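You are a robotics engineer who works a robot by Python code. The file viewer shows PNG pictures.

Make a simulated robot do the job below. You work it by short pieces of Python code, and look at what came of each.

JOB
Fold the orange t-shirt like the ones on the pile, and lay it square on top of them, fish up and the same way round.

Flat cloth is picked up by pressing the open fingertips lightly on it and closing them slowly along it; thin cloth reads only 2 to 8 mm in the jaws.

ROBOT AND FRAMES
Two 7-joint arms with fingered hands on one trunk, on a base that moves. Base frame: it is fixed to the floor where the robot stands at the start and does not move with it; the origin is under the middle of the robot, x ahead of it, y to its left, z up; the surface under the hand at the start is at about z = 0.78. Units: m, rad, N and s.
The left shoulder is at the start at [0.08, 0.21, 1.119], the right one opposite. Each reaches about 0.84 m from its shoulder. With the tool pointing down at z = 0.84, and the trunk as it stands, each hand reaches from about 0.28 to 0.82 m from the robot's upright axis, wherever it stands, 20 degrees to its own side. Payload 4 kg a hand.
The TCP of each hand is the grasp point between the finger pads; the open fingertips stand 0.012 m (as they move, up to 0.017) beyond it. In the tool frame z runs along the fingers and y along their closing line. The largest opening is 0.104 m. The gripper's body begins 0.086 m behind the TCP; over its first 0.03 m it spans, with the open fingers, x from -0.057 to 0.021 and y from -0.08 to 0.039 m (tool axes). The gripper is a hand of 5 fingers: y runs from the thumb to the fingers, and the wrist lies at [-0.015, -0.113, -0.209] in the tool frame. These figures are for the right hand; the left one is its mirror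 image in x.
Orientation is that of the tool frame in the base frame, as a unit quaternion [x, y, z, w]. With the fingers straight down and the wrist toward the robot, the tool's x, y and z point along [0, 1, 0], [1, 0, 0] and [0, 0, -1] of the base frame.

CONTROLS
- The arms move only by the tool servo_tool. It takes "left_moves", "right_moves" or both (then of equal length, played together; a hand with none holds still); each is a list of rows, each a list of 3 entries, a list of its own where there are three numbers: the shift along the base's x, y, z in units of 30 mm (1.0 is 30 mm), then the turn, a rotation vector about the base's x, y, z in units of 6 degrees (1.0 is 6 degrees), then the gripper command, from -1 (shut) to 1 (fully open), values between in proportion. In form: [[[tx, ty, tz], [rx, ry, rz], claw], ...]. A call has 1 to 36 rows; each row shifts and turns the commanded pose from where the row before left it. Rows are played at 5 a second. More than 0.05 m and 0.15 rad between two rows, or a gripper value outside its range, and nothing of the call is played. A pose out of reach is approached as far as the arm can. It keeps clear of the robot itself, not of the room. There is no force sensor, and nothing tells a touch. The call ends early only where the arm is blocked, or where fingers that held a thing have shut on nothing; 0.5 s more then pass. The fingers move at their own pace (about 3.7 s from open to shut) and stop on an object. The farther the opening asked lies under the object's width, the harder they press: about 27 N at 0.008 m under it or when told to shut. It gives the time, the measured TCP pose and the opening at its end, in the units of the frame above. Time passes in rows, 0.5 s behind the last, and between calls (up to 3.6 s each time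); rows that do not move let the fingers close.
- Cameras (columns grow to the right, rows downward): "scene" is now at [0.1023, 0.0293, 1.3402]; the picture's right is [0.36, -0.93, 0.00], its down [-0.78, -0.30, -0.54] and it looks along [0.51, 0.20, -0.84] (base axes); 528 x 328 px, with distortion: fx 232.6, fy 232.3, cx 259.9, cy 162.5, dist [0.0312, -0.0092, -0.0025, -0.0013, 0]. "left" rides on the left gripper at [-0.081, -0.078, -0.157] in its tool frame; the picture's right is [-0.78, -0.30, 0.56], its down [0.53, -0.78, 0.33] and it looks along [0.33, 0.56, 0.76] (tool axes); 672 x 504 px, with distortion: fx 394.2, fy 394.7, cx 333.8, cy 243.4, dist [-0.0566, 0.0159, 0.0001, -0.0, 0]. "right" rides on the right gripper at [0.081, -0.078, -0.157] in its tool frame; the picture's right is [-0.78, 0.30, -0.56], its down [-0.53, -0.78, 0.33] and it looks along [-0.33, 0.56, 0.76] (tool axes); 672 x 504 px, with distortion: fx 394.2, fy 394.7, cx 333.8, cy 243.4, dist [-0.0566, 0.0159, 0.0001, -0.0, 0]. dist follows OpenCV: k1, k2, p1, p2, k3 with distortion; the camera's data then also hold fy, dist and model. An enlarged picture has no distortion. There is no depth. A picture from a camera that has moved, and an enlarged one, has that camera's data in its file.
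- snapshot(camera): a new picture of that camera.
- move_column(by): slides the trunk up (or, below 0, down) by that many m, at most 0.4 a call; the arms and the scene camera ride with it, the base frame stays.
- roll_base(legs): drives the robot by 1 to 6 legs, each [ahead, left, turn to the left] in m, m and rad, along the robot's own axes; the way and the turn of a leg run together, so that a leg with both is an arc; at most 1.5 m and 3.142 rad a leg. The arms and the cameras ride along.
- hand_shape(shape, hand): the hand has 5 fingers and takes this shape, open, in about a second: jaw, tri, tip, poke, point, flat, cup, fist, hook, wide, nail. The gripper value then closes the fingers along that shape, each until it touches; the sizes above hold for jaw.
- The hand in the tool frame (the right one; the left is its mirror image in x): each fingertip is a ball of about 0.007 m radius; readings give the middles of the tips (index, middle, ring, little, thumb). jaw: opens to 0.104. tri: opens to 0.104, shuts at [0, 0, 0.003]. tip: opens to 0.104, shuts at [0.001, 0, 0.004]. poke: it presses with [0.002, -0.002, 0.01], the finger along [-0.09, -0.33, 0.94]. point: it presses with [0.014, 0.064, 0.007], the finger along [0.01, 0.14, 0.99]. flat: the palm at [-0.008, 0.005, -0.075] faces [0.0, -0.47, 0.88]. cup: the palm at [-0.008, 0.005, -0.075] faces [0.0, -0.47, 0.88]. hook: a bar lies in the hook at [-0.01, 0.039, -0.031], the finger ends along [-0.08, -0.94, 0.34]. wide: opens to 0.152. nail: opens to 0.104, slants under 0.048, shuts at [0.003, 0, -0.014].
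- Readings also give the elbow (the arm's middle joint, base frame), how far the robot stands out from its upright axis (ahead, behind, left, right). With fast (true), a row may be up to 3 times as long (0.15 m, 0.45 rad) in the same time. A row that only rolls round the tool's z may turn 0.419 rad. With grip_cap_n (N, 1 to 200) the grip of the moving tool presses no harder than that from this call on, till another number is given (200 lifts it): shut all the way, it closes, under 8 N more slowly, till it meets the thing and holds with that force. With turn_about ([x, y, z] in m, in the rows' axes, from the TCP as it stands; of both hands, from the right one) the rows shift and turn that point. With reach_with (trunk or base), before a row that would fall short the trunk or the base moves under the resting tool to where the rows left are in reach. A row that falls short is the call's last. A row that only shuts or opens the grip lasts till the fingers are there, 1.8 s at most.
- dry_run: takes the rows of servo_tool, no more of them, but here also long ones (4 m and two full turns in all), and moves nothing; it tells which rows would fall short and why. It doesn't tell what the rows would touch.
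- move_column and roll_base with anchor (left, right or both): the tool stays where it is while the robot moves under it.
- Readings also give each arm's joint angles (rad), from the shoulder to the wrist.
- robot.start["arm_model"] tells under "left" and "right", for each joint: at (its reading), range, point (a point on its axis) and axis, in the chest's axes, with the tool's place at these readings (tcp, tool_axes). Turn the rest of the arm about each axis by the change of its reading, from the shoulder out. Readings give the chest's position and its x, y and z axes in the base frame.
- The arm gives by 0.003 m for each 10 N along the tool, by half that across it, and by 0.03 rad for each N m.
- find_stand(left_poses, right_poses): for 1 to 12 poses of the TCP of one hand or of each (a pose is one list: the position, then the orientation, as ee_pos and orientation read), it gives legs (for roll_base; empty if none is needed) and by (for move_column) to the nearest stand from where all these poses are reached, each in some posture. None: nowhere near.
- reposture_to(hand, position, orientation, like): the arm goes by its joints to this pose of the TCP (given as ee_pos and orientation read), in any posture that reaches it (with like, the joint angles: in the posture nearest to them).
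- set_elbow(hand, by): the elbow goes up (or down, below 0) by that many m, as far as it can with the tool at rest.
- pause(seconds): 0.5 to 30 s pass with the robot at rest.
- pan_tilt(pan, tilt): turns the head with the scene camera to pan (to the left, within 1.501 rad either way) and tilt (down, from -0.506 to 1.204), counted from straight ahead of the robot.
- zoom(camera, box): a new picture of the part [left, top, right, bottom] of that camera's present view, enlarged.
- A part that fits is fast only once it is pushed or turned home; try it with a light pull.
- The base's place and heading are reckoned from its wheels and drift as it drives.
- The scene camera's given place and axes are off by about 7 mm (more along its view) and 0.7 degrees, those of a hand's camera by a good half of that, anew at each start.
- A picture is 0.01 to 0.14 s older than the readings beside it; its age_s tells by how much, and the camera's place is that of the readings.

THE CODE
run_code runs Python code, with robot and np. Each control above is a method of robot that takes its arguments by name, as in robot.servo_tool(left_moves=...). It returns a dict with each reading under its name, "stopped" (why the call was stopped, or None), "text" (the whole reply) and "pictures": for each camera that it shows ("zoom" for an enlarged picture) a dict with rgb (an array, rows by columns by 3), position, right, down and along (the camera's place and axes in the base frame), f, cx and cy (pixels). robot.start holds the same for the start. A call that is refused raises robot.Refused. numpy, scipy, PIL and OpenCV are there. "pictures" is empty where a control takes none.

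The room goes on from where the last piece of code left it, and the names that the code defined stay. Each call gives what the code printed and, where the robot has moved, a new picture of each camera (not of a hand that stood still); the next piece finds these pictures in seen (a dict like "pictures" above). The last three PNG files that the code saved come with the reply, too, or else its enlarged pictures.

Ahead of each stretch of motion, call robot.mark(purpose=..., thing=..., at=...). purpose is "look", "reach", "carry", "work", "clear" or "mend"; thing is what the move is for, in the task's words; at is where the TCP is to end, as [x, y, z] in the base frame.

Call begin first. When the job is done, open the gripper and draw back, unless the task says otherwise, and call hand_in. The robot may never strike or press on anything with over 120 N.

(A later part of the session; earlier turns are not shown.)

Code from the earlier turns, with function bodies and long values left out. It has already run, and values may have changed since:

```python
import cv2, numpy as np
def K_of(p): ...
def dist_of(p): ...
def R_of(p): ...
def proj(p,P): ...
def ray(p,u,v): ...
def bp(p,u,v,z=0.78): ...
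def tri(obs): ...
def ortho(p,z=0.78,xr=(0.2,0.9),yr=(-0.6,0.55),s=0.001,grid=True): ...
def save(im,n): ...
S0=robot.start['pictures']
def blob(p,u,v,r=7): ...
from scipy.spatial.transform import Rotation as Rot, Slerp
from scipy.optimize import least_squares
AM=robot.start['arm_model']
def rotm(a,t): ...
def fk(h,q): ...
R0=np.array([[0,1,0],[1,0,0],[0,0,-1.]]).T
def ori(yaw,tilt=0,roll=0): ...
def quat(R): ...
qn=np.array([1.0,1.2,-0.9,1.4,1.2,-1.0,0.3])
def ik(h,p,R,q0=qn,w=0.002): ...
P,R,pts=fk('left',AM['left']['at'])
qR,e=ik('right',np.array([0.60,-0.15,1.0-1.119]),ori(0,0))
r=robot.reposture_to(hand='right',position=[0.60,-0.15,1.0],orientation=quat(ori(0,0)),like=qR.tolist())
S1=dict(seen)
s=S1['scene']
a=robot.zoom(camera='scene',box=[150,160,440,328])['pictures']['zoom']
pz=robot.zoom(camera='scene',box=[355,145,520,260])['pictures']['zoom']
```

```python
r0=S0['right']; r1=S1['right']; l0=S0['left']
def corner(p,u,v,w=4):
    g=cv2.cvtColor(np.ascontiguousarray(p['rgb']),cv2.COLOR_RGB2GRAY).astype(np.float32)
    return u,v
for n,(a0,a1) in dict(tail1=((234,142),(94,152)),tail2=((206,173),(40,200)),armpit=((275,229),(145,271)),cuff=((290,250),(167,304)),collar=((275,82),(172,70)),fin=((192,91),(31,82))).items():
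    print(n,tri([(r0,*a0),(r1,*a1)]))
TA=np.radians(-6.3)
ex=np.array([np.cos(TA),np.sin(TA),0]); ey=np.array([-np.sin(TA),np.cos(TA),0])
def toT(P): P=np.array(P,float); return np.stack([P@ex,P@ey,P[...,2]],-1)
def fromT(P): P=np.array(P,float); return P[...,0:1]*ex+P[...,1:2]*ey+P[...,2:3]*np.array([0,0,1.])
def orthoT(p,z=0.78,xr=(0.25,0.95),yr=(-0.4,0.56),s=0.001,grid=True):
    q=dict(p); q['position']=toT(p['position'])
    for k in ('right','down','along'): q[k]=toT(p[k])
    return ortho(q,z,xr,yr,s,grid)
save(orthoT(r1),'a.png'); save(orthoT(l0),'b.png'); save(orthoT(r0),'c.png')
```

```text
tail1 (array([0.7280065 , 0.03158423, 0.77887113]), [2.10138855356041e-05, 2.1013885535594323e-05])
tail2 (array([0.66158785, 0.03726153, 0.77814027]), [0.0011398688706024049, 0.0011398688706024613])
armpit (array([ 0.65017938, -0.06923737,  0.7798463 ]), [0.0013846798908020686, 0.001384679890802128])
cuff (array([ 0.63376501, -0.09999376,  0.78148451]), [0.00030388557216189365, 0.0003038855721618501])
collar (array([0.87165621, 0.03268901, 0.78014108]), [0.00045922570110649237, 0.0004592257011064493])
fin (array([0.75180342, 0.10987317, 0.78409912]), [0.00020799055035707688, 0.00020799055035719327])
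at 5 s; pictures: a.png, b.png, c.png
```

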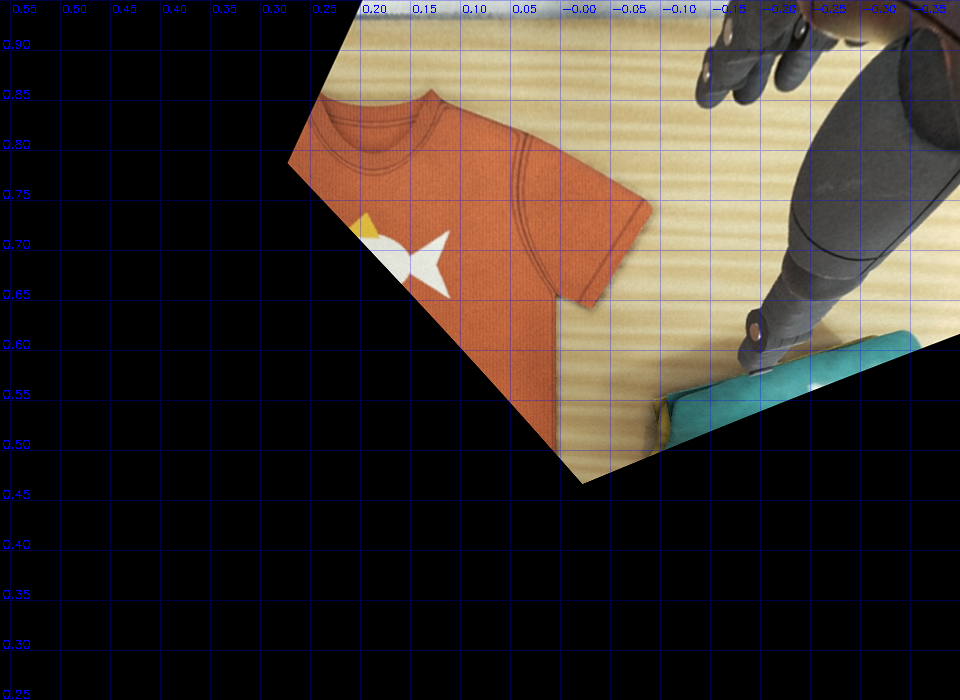

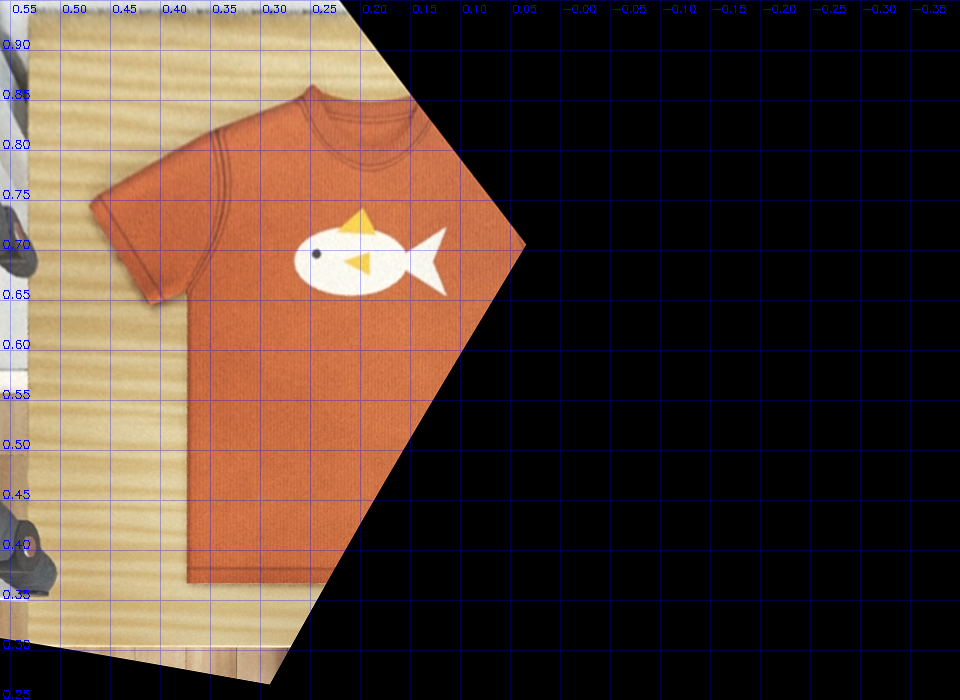

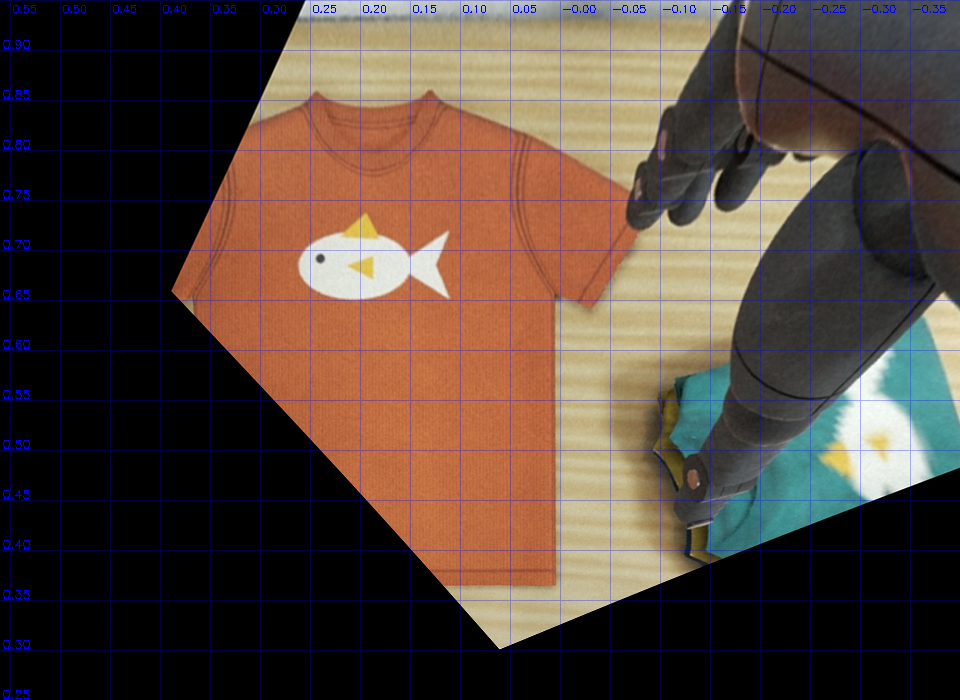

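```python
def ikm(h,p,R):
    best=None
    for q0 in ([1.0,1.2,-0.9,1.4,1.2,-1.0,0.3],[1.27,1.5,-0.87,1.84,1.37,-1.7,0.45],[0.9,1.9,-1.0,1.6,1.2,-1.6,0.6],[1.3,0.8,-1.0,1.9,0.8,-1.0,0.6]):
        q,e=ik(h,p,R,np.array(q0))
        if best is None or e<best[1]-1e-3: best=(q,e)
    return best
for col in (0,0.1,0.2):
  print('col',col)
  for (x,y,z,yaw,tilt) in [(0.47,0.168,0.79,0,0),(0.6,0.168,1.1,0,0),(0.55,0.168,1.31,0,20),(0.42,0.168,1.31,0,0),(0.42,0.168,1.31,0,20),(0.42,0.168,1.31,0,40),(0.72,0.168,1.0,0,0),(0.70,0.168,0.80,0,-15),(0.70,0.168,0.80,0,0)]:
    q,e=ikm('left',np.array([x,y,z-1.119-col]),ori(yaw,tilt)); 
    print((x,y,z,yaw,tilt),np.round(q,2),round(e,4),np.round(fk('left',q)[2][3]+[0,0,1.119+col],2))
```

```text
col 0
(0.47, 0.168, 0.79, 0, 0) [ 1.03  0.8  -1.58  1.95  0.37 -1.37  0.81] 0.0001 [0.17 0.4  0.91]
(0.6, 0.168, 1.1, 0, 0) [ 0.57  1.73 -1.07  1.31  1.17 -1.61  0.67] 0.0 [0.32 0.38 1.16]
(0.55, 0.168, 1.31, 0, 20) [ 0.66  2.11 -0.83  1.28  1.25 -1.65  0.66] 0.0 [0.28 0.38 1.26]
(0.42, 0.168, 1.31, 0, 0) [ 0.82  2.11 -0.59  1.42  1.59 -1.96  0.78] 0.0359 [0.25 0.41 1.26]
(0.42, 0.168, 1.31, 0, 20) [ 0.81  2.11 -0.5   1.63  1.37 -1.96  0.86] 0.0037 [0.25 0.41 1.26]
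(0.42, 0.168, 1.31, 0, 40) [ 1.05  2.08 -0.49  1.95  1.27 -1.68  1.02] 0.0 [0.2  0.45 1.25]
(0.72, 0.168, 1.0, 0, 0) [ 0.32  1.57 -1.14  0.8   1.   -1.29  0.43] 0.0 [0.36 0.32 1.11]
(0.7, 0.168, 0.8, 0, -15) [ 0.17  1.32 -1.17  0.47  1.   -1.15  0.28] 0.0001 [0.36 0.28 1.04]
(0.7, 0.168, 0.8, 0, 0) [ 0.39  1.18 -1.24  0.91  0.74 -1.    0.55] 0.0 [0.32 0.33 1.  ]
col 0.1
(0.47, 0.168, 0.79, 0, 0) [ 1.17  0.61 -1.78  1.74  0.17 -1.1   0.77] 0.0001 [0.13 0.38 0.98]
(0.6, 0.168, 1.1, 0, 0) [ 0.62  1.49 -1.16  1.47  0.99 -1.5   0.73] 0.0 [0.31 0.4  1.19]
(0.55, 0.168, 1.31, 0, 20) [ 0.75  1.89 -0.9   1.62  1.14 -1.59  0.83] 0.0 [0.28 0.42 1.3 ]
(0.42, 0.168, 1.31, 0, 0) [ 0.9   2.1  -0.78  1.65  1.68 -1.86  0.93] 0.0 [0.23 0.43 1.36]
(0.42, 0.168, 1.31, 0, 20) [ 1.02  2.02 -0.66  1.97  1.46 -1.72  1.06] 0.0 [0.21 0.45 1.34]
(0.42, 0.168, 1.31, 0, 40) [ 0.99  1.84 -0.62  2.27  1.08 -1.72  1.15] 0.0001 [0.23 0.46 1.28]
(0.72, 0.168, 1.0, 0, 0) [ 0.35  1.38 -1.19  0.85  0.89 -1.14  0.48] 0.0 [0.35 0.33 1.16]
(0.7, 0.168, 0.8, 0, -15) [ 0.    1.23 -1.09  0.1   1.02 -0.89  0.11] 0.0003 [0.36 0.23 1.11]
(0.7, 0.168, 0.8, 0, 0) [ 0.3   1.04 -1.25  0.69  0.68 -0.77  0.52] 0.0 [0.32 0.3  1.06]
col 0.2
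(0.47, 0.168, 0.79, 0, 0) [ 0.9  -0.   -0.99  1.44 -0.08 -0.79  0.12] 0.0001 [0.06 0.21 1.02]
(0.6, 0.168, 1.1, 0, 0) [ 0.65  1.25 -1.25  1.51  0.78 -1.37  0.74] 0.0 [0.29 0.39 1.22]
(0.55, 0.168, 1.31, 0, 20) [ 0.76  1.6  -1.    1.85  0.91 -1.55  0.9 ] 0.0 [0.28 0.43 1.32]
(0.42, 0.168, 1.31, 0, 0) [ 0.93  1.88 -0.91  1.95  1.53 -1.75  1.06] 0.0 [0.24 0.45 1.4 ]
(0.42, 0.168, 1.31, 0, 20) [ 0.97  1.74 -0.84  2.25  1.2  -1.73  1.17] 0.0001 [0.23 0.46 1.36]
(0.42, 0.168, 1.31, 0, 40) [ 0.88  1.42 -0.9   2.52  0.62 -1.8   1.1 ] 0.0006 [0.25 0.45 1.26]
(0.72, 0.168, 1.0, 0, 0) [ 0.32  1.21 -1.22  0.77  0.79 -0.95  0.49] 0.0 [0.34 0.31 1.21]
(0.7, 0.168, 0.8, 0, -15) [-0.    1.06 -1.1   0.08  0.99 -0.62  0.14] 0.0293 [0.33 0.23 1.16]
(0.7, 0.168, 0.8, 0, 0) [ 0.02  1.   -1.16  0.13  0.92 -0.41  0.25] 0.0002 [0.33 0.23 1.15]
at 5 s; pictures: none, as the robot has not moved
```

```python
from scipy.interpolate import PchipInterpolator
last=r
def upd(r):
    global last
    last=r
    if r.get('stopped'): print('STOPPED:',r['stopped'])
    return r
def base_to(X,Y,hd,anchor=None):
    x0,y0,h0=last['robot x, y, heading']; p=fromT([X,Y,0])[:2]; h=TA+np.radians(hd); th=h-h0
    d=rotm([0,0,1],-(h0+th/2))[:2,:2]@(p-np.array([x0,y0]))/np.sinc(th/2/np.pi)
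    kw=dict(legs=[[float(d[0]),float(d[1]),float(th)]])
    if anchor: kw['anchor']=anchor
    return upd(robot.roll_base(**kw))
def oriT(yaw,tilt=0,roll=0): return ori(yaw+np.degrees(TA),tilt,roll)
def pose(h): return np.array(last[h+'_ee_pos']),Rot.from_quat(last[h+'_orientation']).as_matrix()
def show():
    for h in ('left','right'):
        P,R=pose(h); y=R[:,1]
        print(h,'T',np.round(toT(P),4),'yawT %.1f'%(np.degrees(np.arctan2(y[1],y[0])-TA)),'toolz',np.round(toT(R[:,2]),3),'gap',last[h+'_finger_gap'],'q',last[h+'_joint angles'],'elbow',np.round(toT(last[h+'_elbow']),2))
    x,y,hd=last['robot x, y, heading']; print('baseT',np.round(toT([x,y,0])[:2],4),'hd %.2f'%np.degrees(hd-TA),'chest z',last['chest position'][2],'t',last['time_s'])
def tips(h):
    P,R=pose(h); return toT(P+np.array(last[h+'_fingertips'])@R.T)
def claw(g): return float(np.clip(2*g/0.104-1,-1,1))
robot.mark(purpose='reach',thing='orange t-shirt, hem corners',at=fromT([0.39,0.189,0.79]).tolist())
upd(robot.move_column(by=0.10))
base_to(-0.08,0.205,0)
upd(robot.pan_tilt(pan=0.0,tilt=0.88))
show()
```

```text
left T [0.3684 0.5469 1.1665] yawT 0.3 toolz [-0.004 -0.002 -1.   ] gap 0.1036 q [1.278, 1.506, -0.864, 1.838, 1.372, -1.703, 0.445] elbow [0.07 0.71 1.19]
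right T [0.5215 0.0578 1.1001] yawT 0.4 toolz [ 0.003  0.    -1.   ] gap 0.1036 q [0.564, 1.47, -1.119, 1.484, 0.941, -1.55, 0.759] elbow [ 0.25 -0.18  1.18]
baseT [-0.0808  0.2043] hd 0.34 chest z 1.2191 t 10.4
at 10 s; pictures: scene, right, left
```

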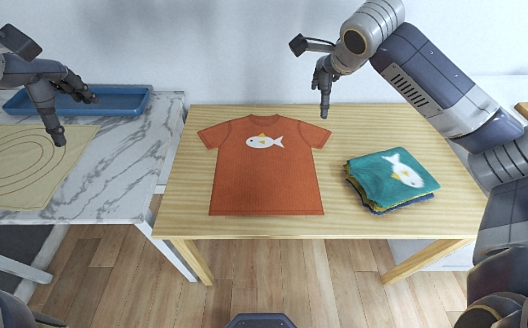

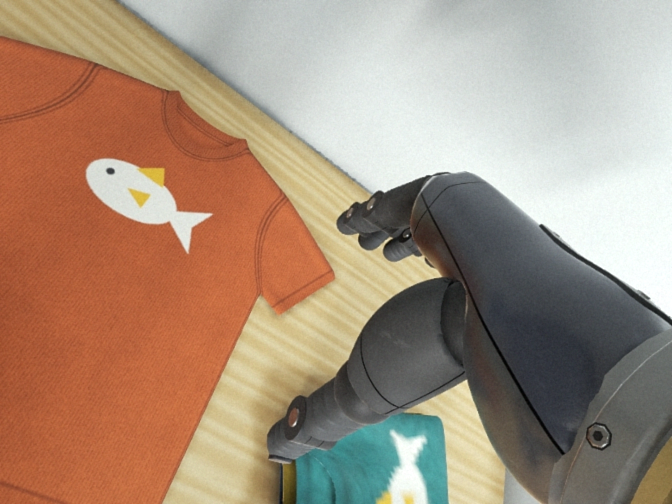

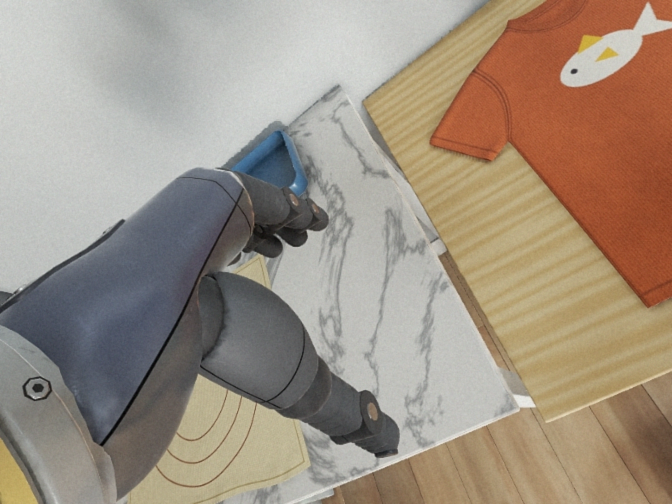

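```python
S2=dict(seen)
sz=robot.zoom(camera='scene',box=[150,90,450,250])['pictures']['zoom']
S2['sz']=sz
save(orthoT(sz),'a.png'); save(orthoT(S2['left']),'b.png'); save(orthoT(S2['right']),'c.png')
```

```text
at 10 s; pictures: a.png, b.png, c.png
```

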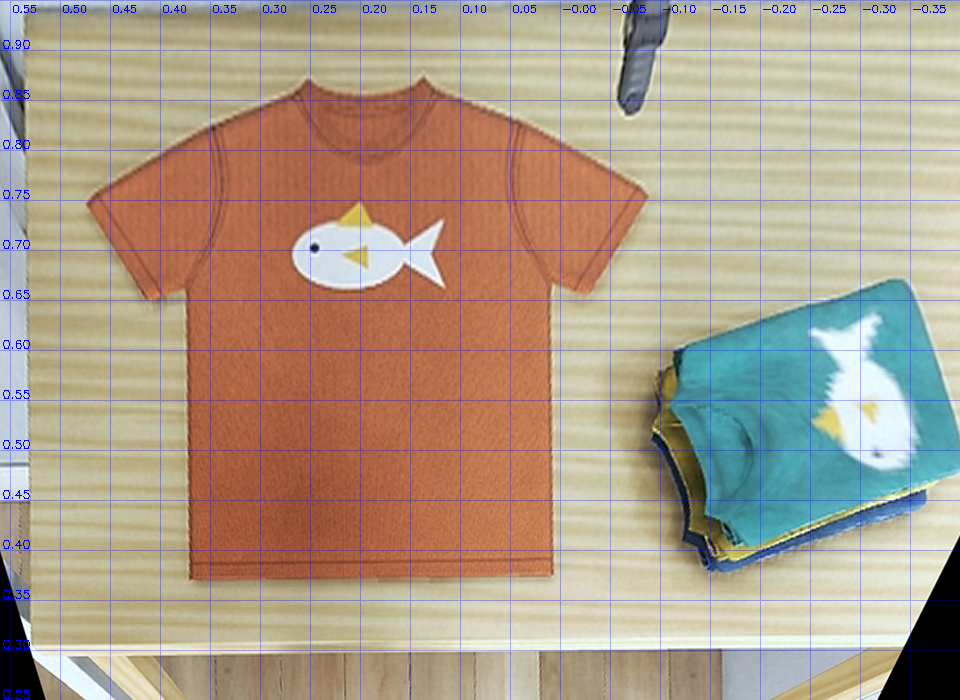

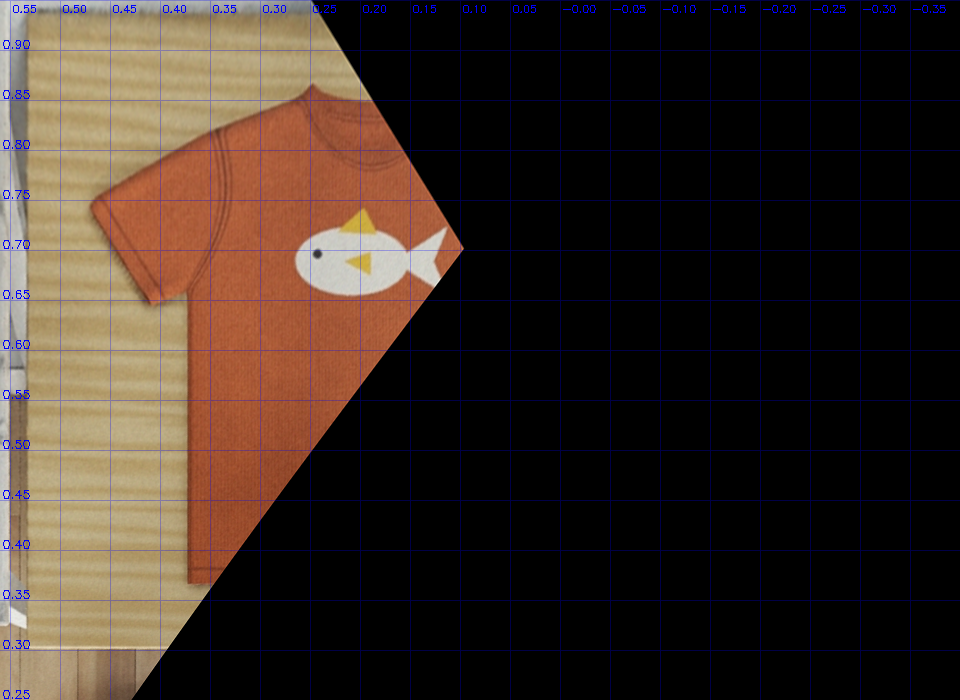

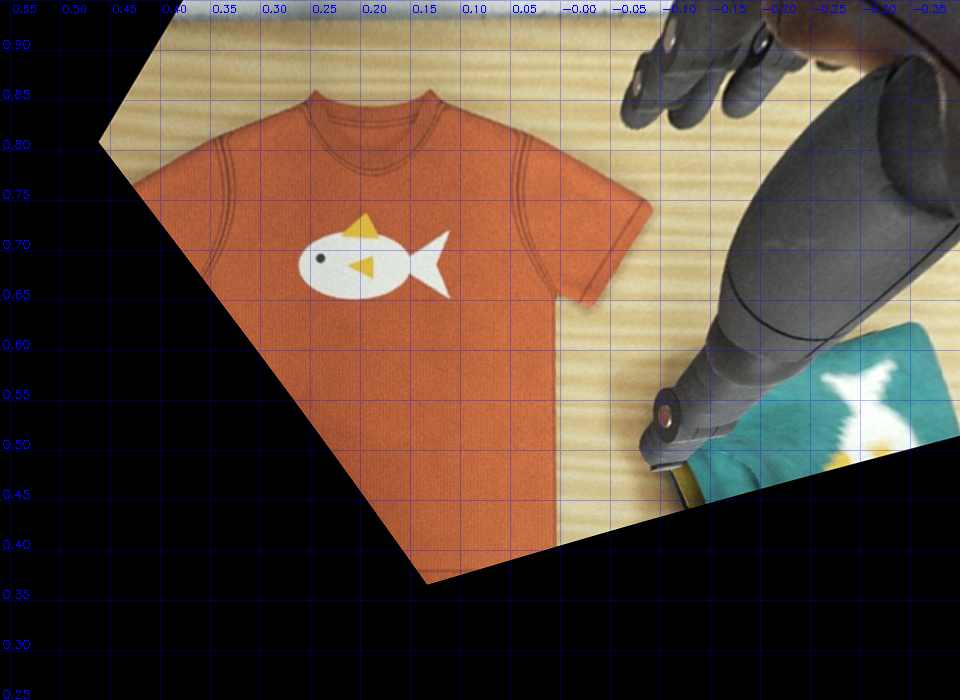

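```python
CMD={}
def sync(h=None):
    for k in ([h] if h else ['left','right']):
        P,R=pose(k); CMD[k]=[P.copy(),R.copy(),CMD[k][2] if k in CMD else 1.0]
sync()
def ease(t): return t*t*(3-2*t)
def mkpath(h,wps,n,ts=None,smooth=0.6):
    """wps: list of (posT,R,gap or None). returns n samples (P base,R,claw)"""
    P0,Ra,c0=CMD[h]
    Ps=[P0]+[fromT(w[0]) for w in wps]; Rs=[Ra]; cs=[c0]
    for w in wps:
        Rs.append(Rs[-1] if w[1] is None else w[1]); cs.append(cs[-1] if w[2] is None else claw(w[2]))
    Ps=np.array(Ps)
    if ts is None:
        d=np.r_[0,np.cumsum(np.linalg.norm(np.diff(Ps,axis=0),axis=1)+1e-4)]; ts=d/d[-1]
    else: ts=np.r_[0,ts]
    t=np.arange(1,n+1)/n; t=(1-smooth)*t+smooth*ease(t)
    t=np.clip(t,0,ts[-1])
    Pp=PchipInterpolator(ts,Ps)(t); Rr=Slerp(ts,Rot.from_matrix(np.array(Rs)))(t).as_matrix(); cc=np.interp(t,ts,cs)
    return list(zip(Pp,Rr,cc))
def torows(h,samples):
    P,R,_=CMD[h]; rows=[]
    for p,r_,c in samples:
        rows.append([((p-P)/0.03).tolist(),(Rot.from_matrix(r_@R.T).as_rotvec()/np.radians(6)).tolist(),float(c)]); P,R=p,r_
    return rows
def play(paths,dry=False,**kw):
    a={h+'_moves':torows(h,s) for h,s in paths.items()}
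    mx=max(np.linalg.norm(r_[0])*0.03 for v in a.values() for r_ in v); mr=max(np.linalg.norm(r_[1])*np.radians(6) for v in a.values() for r_ in v)
    if dry:
        print('max step %.3f rot %.3f'%(mx,mr)); t=robot.dry_run(**a)['text']; print(t); return
    r_=upd(robot.servo_tool(**a,**kw))
    for h,s in paths.items():
        CMD[h]=[s[-1][0].copy(),s[-1][1].copy(),float(s[-1][2])]
        print(h,'err mm',np.round(toT(pose(h)[0]-CMD[h][0])*1000,1),'rot err',np.round(np.degrees(toT(Rot.from_matrix(pose(h)[1]@CMD[h][1].T).as_rotvec())),2),'gap',last[h+'_finger_gap'])
    return r_
YC=0.189
pl=mkpath('left',[([0.385,0.42,0.96],oriT(0),0.06),([0.397,YC+0.168,0.812],oriT(0),0.04)],16,ts=[0.58,1])
pr=mkpath('right',[([0.43,0.035,0.93],oriT(0),0.06),([0.397,YC-0.168,0.812],oriT(0),0.04)],16,ts=[0.58,1])
play({'left':pl,'right':pr},dry=True)
```

```text
max step 0.033 rot 0.001
every row is in reach
left fingertips at the last pose, as now bent (base frame): [[0.489, 0.299, 0.81], [0.492, 0.315, 0.809], [0.495, 0.332, 0.813], [0.494, 0.347, 0.832], [0.374, 0.317, 0.811]]
right fingertips at the last pose, as now bent (base frame): [[0.455, -0.023, 0.809], [0.454, -0.04, 0.808], [0.452, -0.057, 0.812], [0.449, -0.071, 0.831], [0.338, -0.016, 0.81]]
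at 10 s; pictures: scene
```

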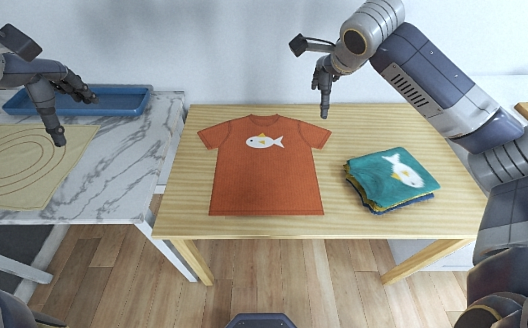

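```python
play({'left':pl,'right':pr}); show()
for h in ('left','right'): print(h,last[h+'_fingertips']); print(np.round(tips(h),4))
```

```text
left err mm [-0.6 -0.7  0.4] rot err [-0.02  0.32  0.14] gap 0.0399
right err mm [-0.7 -0.7 -0.7] rot err [ 0.09 -0.24 -0.02] gap 0.0403
left T [0.3964 0.3563 0.8124] yawT 0.1 toolz [-0.006 -0.    -1.   ] gap 0.0399 q [1.007, 0.792, -1.798, 1.78, 0.244, -1.164, 0.984] elbow [0.1  0.61 1.01]
right T [0.3963 0.0203 0.8113] yawT -0.0 toolz [ 0.004  0.002 -1.   ] gap 0.0403 q [1.147, 0.827, -1.85, 1.799, 0.283, -1.089, 0.925] elbow [ 0.08 -0.22  1.02]
baseT [-0.0809  0.2043] hd 0.34 chest z 1.2192 t 14.1
left [[-0.0061, 0.0273, 0.0034], [0.0117, 0.0269, 0.0043], [0.0269, 0.0276, 0.0001], [0.0428, 0.0301, -0.012], [-0.0004, -0.0284, 0.0028]]
[[0.4237 0.3502 0.8088]
 [0.4232 0.368  0.8079]
 [0.4239 0.3832 0.8121]
 [0.4265 0.3991 0.8242]
 [0.368  0.3558 0.8098]]
right [[0.0064, 0.0267, 0.0035], [-0.0109, 0.0264, 0.0041], [-0.0265, 0.0278, -0.0003], [-0.0438, 0.0301, -0.0112], [0.0001, -0.0274, 0.0033]]
[[ 0.423   0.0267  0.8079]
 [ 0.4227  0.0094  0.8073]
 [ 0.4241 -0.0062  0.8117]
 [ 0.4263 -0.0235  0.8226]
 [ 0.3689  0.0204  0.8079]]
at 14 s; pictures: scene, right, left
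```

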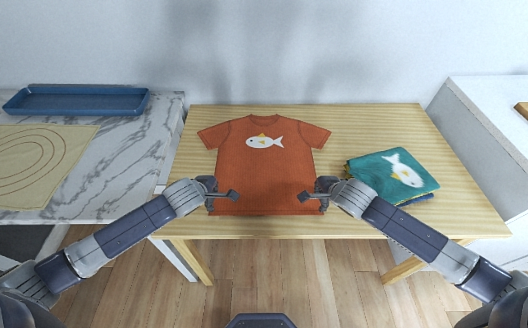

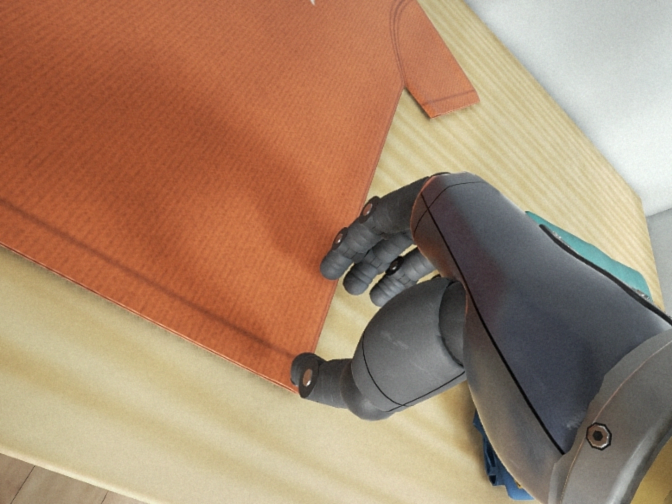

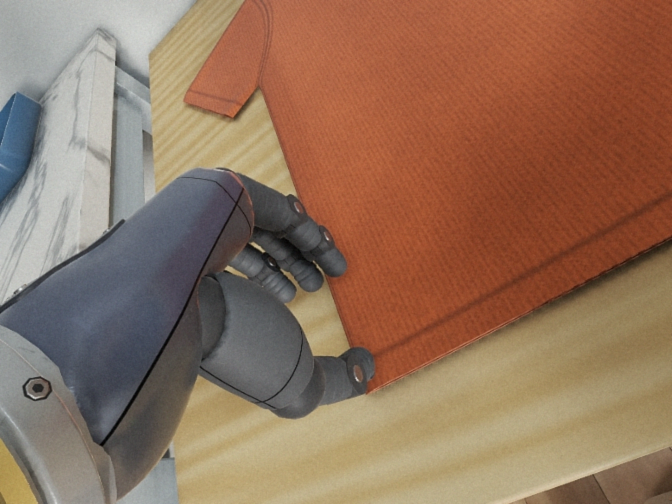

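```python
S3=dict(seen)
zl=robot.zoom(camera='left',box=[260,230,484,410])['pictures']['zoom']
zr=robot.zoom(camera='right',box=[200,230,424,410])['pictures']['zoom']
for h,z in (('left',zl),('right',zr)):
    im=z['rgb'].copy()
    T=fromT(tips(h))
    for P in T:
        u,v=proj(z,P)[0]; rad=0.007*z['f']/((P-z['position'])@z['along']); cv2.circle(im,(int(u),int(v)),int(rad),(0,255,0),1)
        u,v=proj(z,[P[0],P[1],0.78])[0]; cv2.drawMarker(im,(int(u),int(v)),(0,0,255),0,10,1)
    save(im,h+'.png')
X,e=tri([(S0['left'],515,404),(S3['left'],367,394),(S2['left'],648,306)]); print(toT(X),e)
X,e=tri([(S0['right'],122,454),(S3['right'],301,395)]); print(toT(X),e)
X,e=tri([(S0['right'],275,229),(S3['right'],405,89),(S2['right'],259,295),(S1['right'],145,271)]); print(toT(X),e)
X,e=tri([(S0['left'],422,183),(S3['left'],260,85),(S2['left'],508,144)]); print(toT(X),e)
```

```text
[0.36705328 0.37212951 0.77868512] [0.0019062618537620246, 0.0017225212436527283, 0.0015770645590304528]
[0.36536292 0.00412451 0.77822087] [0.00017399708229709756, 0.00017399708229705828]
[0.65546764 0.00263291 0.77606092] [0.001821001646149943, 0.0002706703640868752, 0.0005244563988540433, 0.0012848083719836677]
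[0.65848966 0.37359316 0.77567381] [0.0005549290365651712, 0.002229835636969514, 0.002735408717820373]
at 14 s; pictures: left.png, right.png
```

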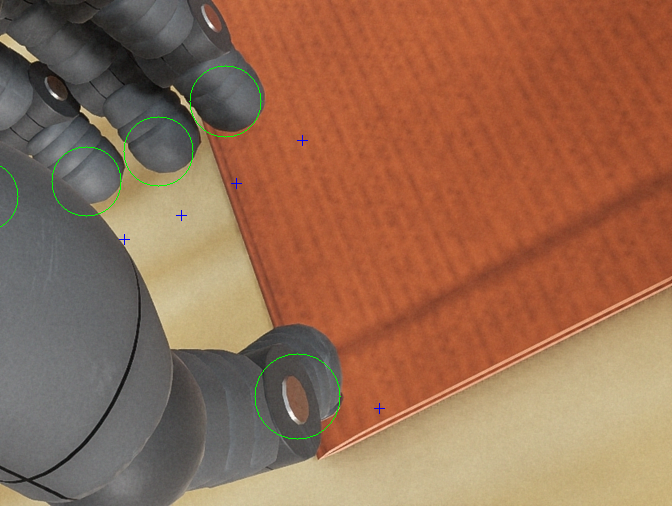

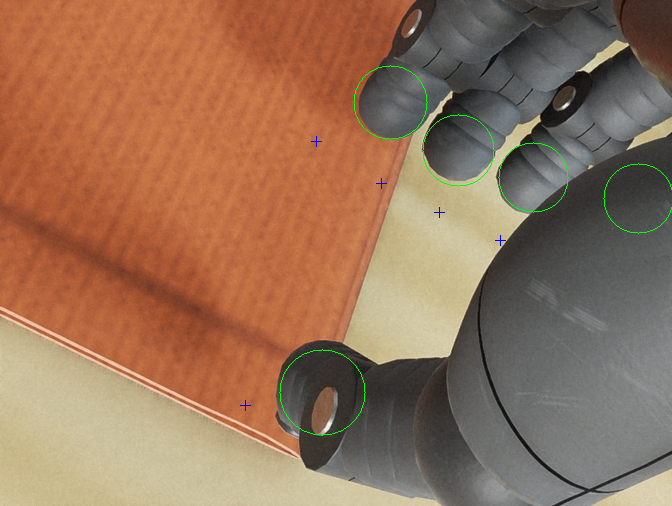

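```python
def both(wl,wr,n,ts=None,smooth=0.6,dry=False,**kw):
    return play({'left':mkpath('left',wl,n,ts,smooth),'right':mkpath('right',wr,n,ts,smooth)},dry=dry,**kw)
both([([0.401,YC+0.167,0.7875],None,None)],[([0.400,YC-0.166,0.7885],None,None)],5)
for h in ('left','right'): print(h,last[h+'_fingertips']); print(np.round(tips(h),4))
```

```text
left err mm [-0.6 -1.   5.1] rot err [-0.24 -0.09  0.14] gap 0.0395
right err mm [-0.9 -0.4  4.1] rot err [ 0.25 -0.07 -0.02] gap 0.042
left [[-0.0059, 0.0261, 0.0046], [0.0119, 0.0262, 0.0039], [0.0269, 0.0276, 0.0001], [0.0428, 0.0301, -0.012], [-0.0004, -0.0284, 0.0028]]
[[0.4265 0.3491 0.7881]
 [0.4265 0.3669 0.7887]
 [0.4279 0.3819 0.7924]
 [0.4303 0.3979 0.8045]
 [0.372  0.3545 0.7898]]
right [[0.0064, 0.0267, 0.0035], [-0.0109, 0.0264, 0.0041], [-0.0265, 0.0278, -0.0003], [-0.0438, 0.0301, -0.0112], [-0.0004, -0.0285, 0.0028]]
[[ 0.4258  0.029   0.7892]
 [ 0.4255  0.0117  0.7885]
 [ 0.4269 -0.0039  0.7928]
 [ 0.4292 -0.0212  0.8036]
 [ 0.3706  0.0223  0.7898]]
at 16 s; pictures: scene, right, left
```

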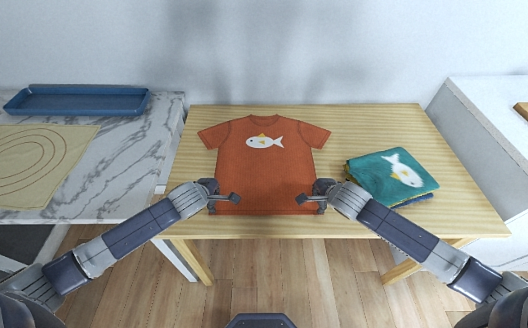

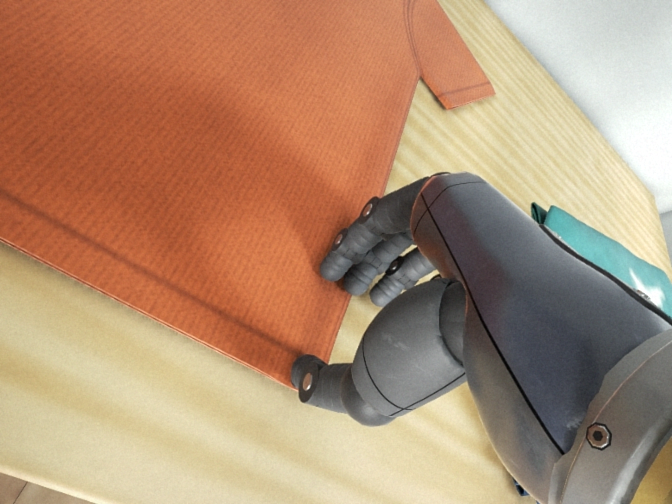

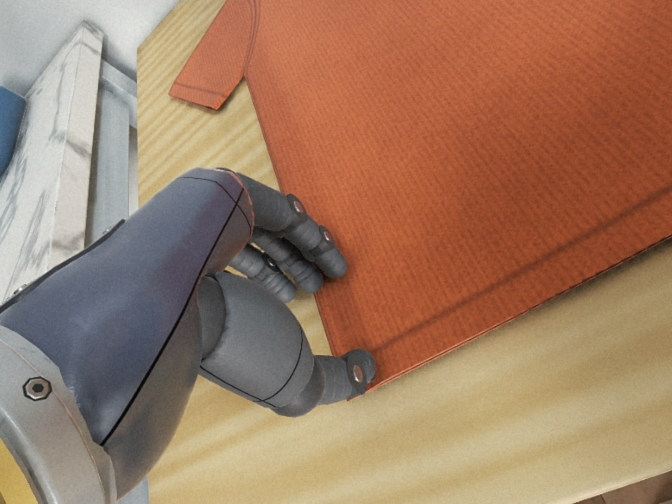

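```python
ZT=0.7926
def close_paths(hs,z,g0,step=0.004,hold=3):
    out={}
    gs=list(np.arange(g0-step,0.0115,-step))+[0]*hold
    for h in hs:
        P,R,_=CMD[h]; P=P.copy(); P[2]=z[h] if isinstance(z,dict) else z
        out[h]=[(P.copy(),R,claw(g)) for g in gs]
    return out
play(close_paths(['left','right'],ZT-0.0022,0.04))
for h in ('left','right'): print(h,last[h+'_fingertips'])
zl=robot.zoom(camera='left',box=[240,230,464,410])['pictures']['zoom']
zr=robot.zoom(camera='right',box=[210,230,434,410])['pictures']['zoom']
```

```text
left err mm [-0.4 -0.4  2.3] rot err [-0.09  0.08  0.14] gap 0.0053
right err mm [-0.1 -0.6  2.3] rot err [ 0.1  -0.4  -0.02] gap 0.0073
left [[-0.0075, 0.0113, 0.0038], [0.011, 0.0079, 0.0027], [0.027, 0.006, -0.0001], [0.0434, 0.0082, -0.0123], [-0.0024, 0.0004, -0.0009]]
right [[0.0052, 0.0114, 0.0042], [-0.0107, 0.0112, 0.0029], [-0.0266, 0.0067, 0.0007], [-0.0427, 0.0085, -0.012], [-0.0002, -0.0029, -0.0001]]
at 20 s; pictures: scene, right, left, 034_zoom.png, 035_zoom.png
```

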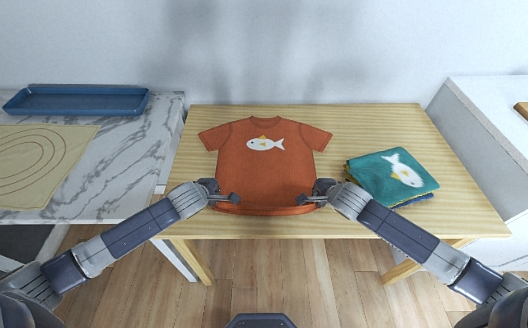

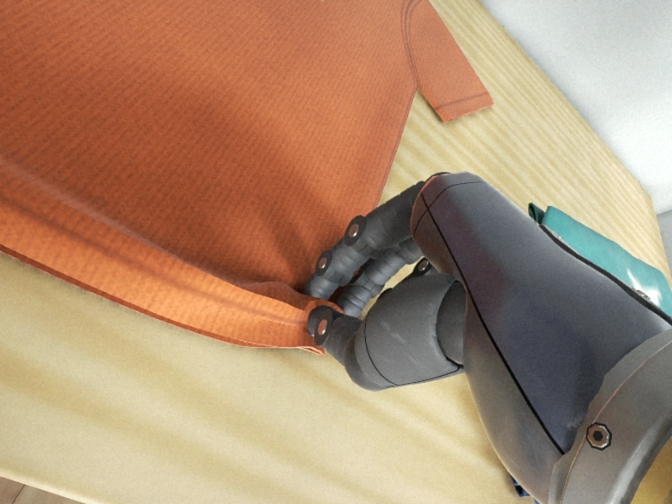

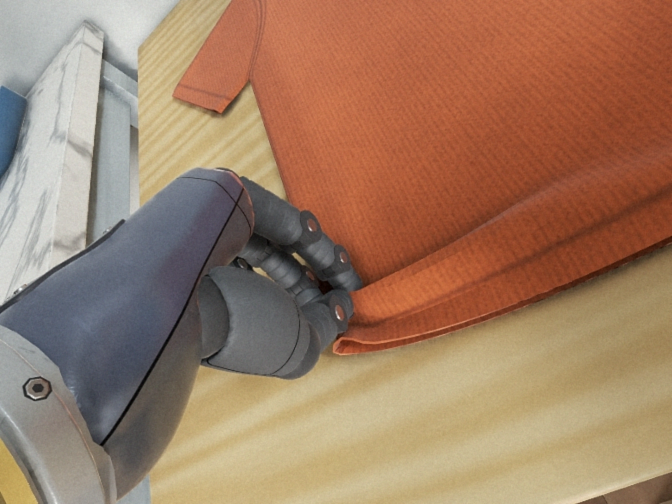

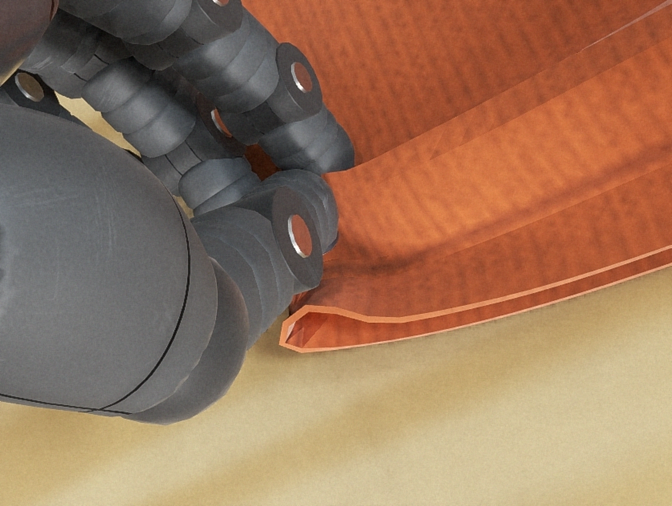

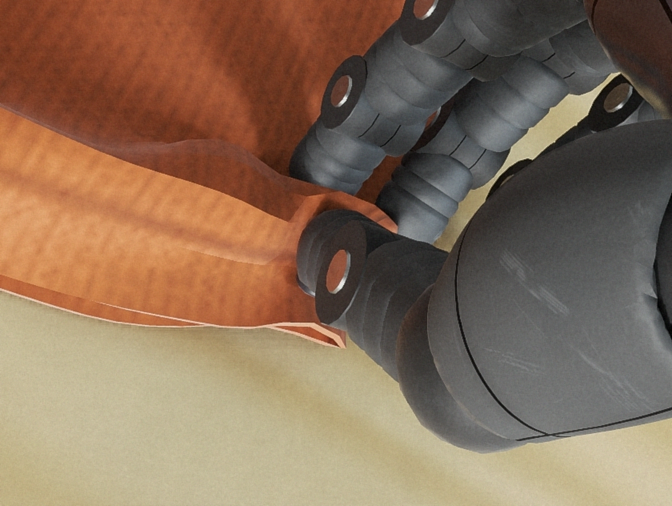

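```python
HW=0.1665
def pair(pts,n,ts=None,smooth=0.6,dry=False,hw=None,**kw):
    # pts: (X,Yc,z,tilt,gap[,hw,toe])
    wl=[];wr=[]
    for p in pts:
        w=p[5] if len(p)>5 else HW; toe=p[6] if len(p)>6 else 0
        wl.append(([p[0],p[1]+w,p[2]],oriT(-toe,p[3]),p[4])); wr.append(([p[0],p[1]-w,p[2]],oriT(toe,p[3]),p[4]))
    return both(wl,wr,n,ts,smooth,dry,**kw)
robot.mark(purpose='work',thing='orange t-shirt, turn it over',at=fromT([0.80,0.24,0.80]).tolist())
pair([(0.405,0.19,0.83,0,None),(0.46,0.208,0.97,0,None)],10)
```

```text
STOPPED: stopped in row 8 (right hand): the held thing left the tool; the commanded pose is now the measured one
left err mm [-19.3  -8.1 -32.9] rot err [-0.02  0.32 -0.19] gap 0.0024
right err mm [-19.2  -7.1 -33.2] rot err [ 0.09 -0.08 -0.02] gap 0.0
at 23 s; pictures: scene, right, left
```

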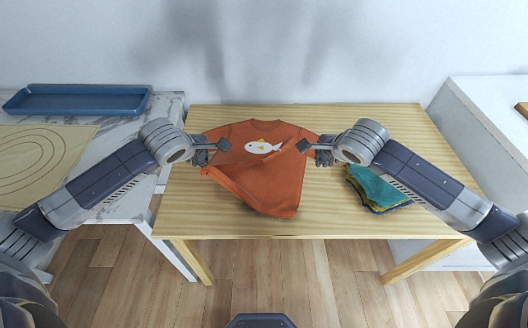

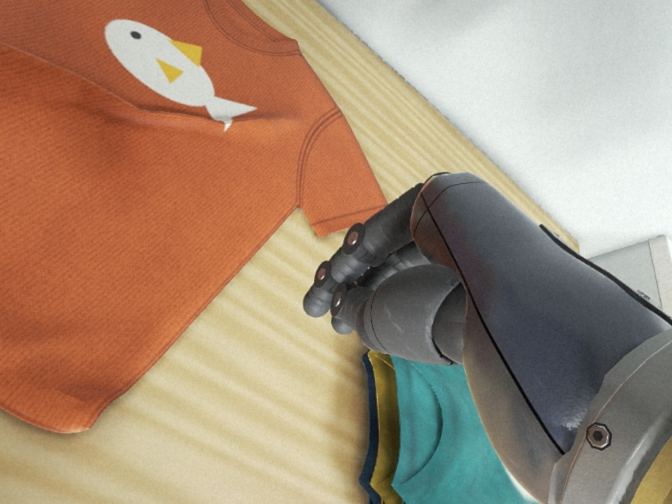

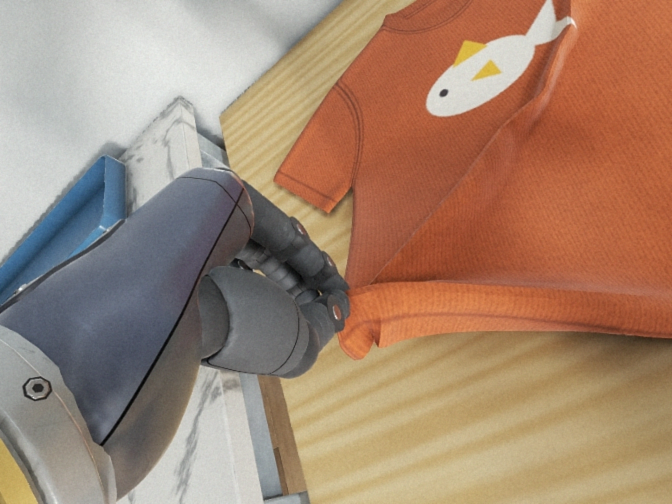

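```python
sync(); show()
for h in ('left','right'): print(h,last[h+'_fingertips'])
S4=dict(seen)
sz=robot.zoom(camera='scene',box=[170,105,370,235])['pictures']['zoom']
zl=robot.zoom(camera='left',box=[260,230,444,380])['pictures']['zoom']
save(sz['rgb'],'a.png'); save(zl['rgb'],'b.png'); save(orthoT(S4['right']),'c.png')
```

```text
left T [0.4407 0.3664 0.9371] yawT -0.2 toolz [-0.006 -0.    -1.   ] gap 0.0024 q [0.826, 1.054, -1.44, 1.827, 0.593, -1.396, 0.883] elbow [0.16 0.62 1.07]
right T [0.4408 0.0344 0.9368] yawT -0.0 toolz [ 0.001  0.001 -1.   ] gap 0.0 q [0.876, 1.066, -1.464, 1.843, 0.602, -1.374, 0.887] elbow [ 0.15 -0.22  1.07]
baseT [-0.0809  0.2043] hd 0.34 chest z 1.219 t 22.6
left [[-0.0022, 0.0123, 0.0035], [0.0123, 0.0055, 0.0036], [0.0272, 0.0032, -0.0002], [0.0435, 0.0064, -0.0124], [-0.0009, 0.0035, -0.0028]]
right [[0.0085, 0.0032, 0.0028], [-0.0109, 0.0038, 0.0041], [-0.028, 0.0041, 0.0004], [-0.0421, 0.0046, -0.012], [-0.0011, 0.0133, -0.0036]]
at 25 s; pictures: a.png, b.png, c.png
```

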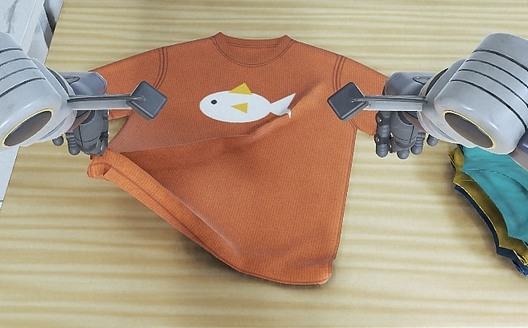

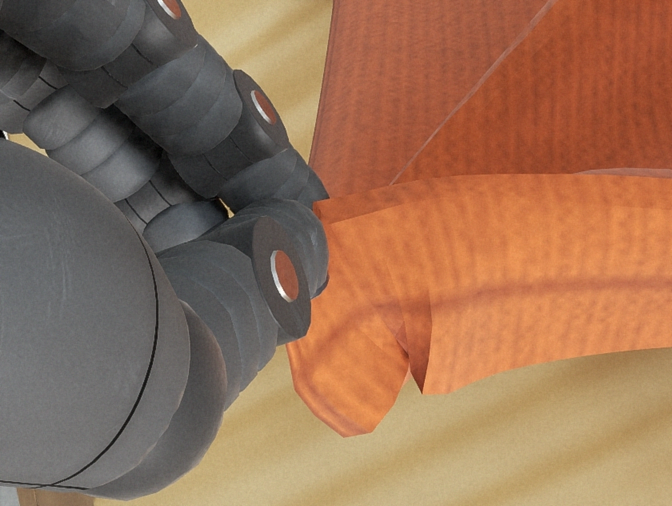

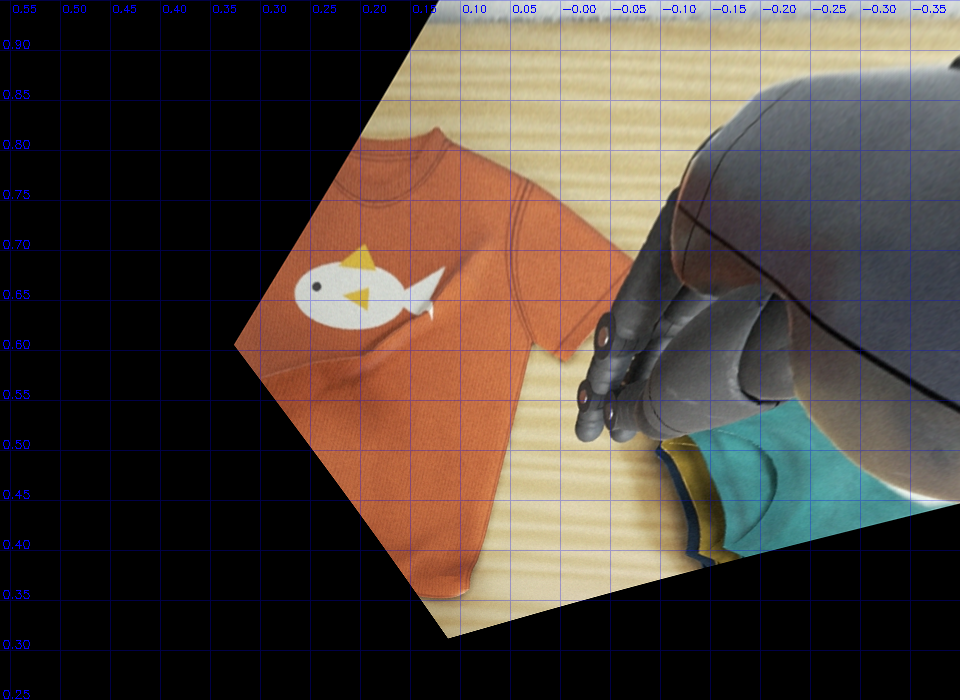

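```python
robot.mark(purpose='mend',thing='orange t-shirt, hem corners',at=fromT([0.375,0.36,0.797]).tolist())
CMD['left'][2]=-1.0; CMD['right'][2]=-1.0
both([([0.395,0.366,0.86],oriT(0),None),([0.372,0.364,0.797],oriT(0),None)],
     [([0.41,0.045,0.90],oriT(0),0.06),([0.385,0.06,0.87],oriT(0),0.06)],9,ts=[0.55,1])
sz=robot.zoom(camera='scene',box=[170,105,370,235])['pictures']['zoom']
```

```text
left err mm [-0.6  0.1  0.7] rot err [-0.09  0.24 -0.19] gap 0.0024
right err mm [-0.5 -0.   0.4] rot err [ 0.09 -0.08 -0.02] gap 0.0616
at 28 s; pictures: scene, right, left, 042_zoom.png
```

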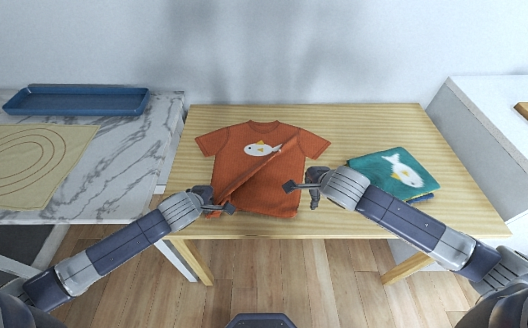

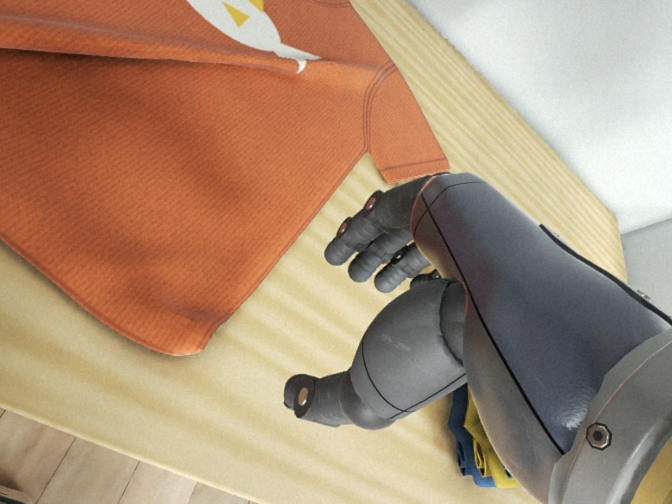

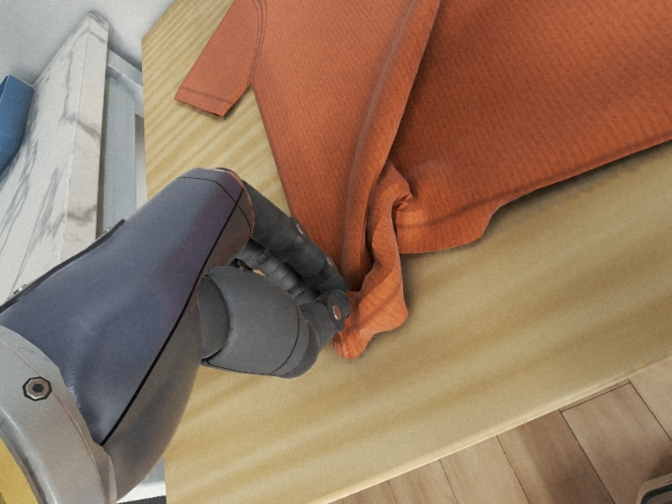

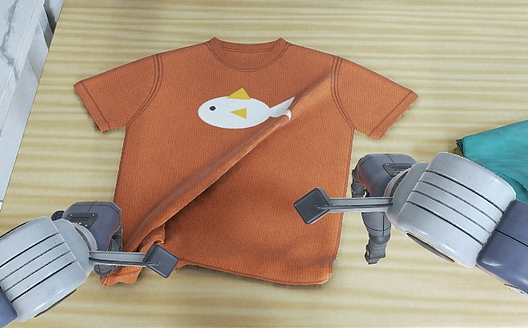

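```python
S5=dict(seen)
zr=robot.zoom(camera='right',box=[80,240,280,390])['pictures']['zoom']
save(zr['rgb'],'a.png'); save(orthoT(S5['right'],0.783,(0.28,0.68),(-0.05,0.45),0.0006),'b.png'); save(orthoT(S5['left'],0.783,(0.28,0.68),(0.0,0.5),0.0006),'c.png')
print(last['left_fingertips'])
```

```text
[[-0.0022, 0.0123, 0.0035], [0.0123, 0.0055, 0.0036], [0.0272, 0.0032, -0.0002], [0.0435, 0.0064, -0.0124], [-0.0009, 0.0035, -0.0028]]
at 28 s; pictures: a.png, b.png, c.png
```

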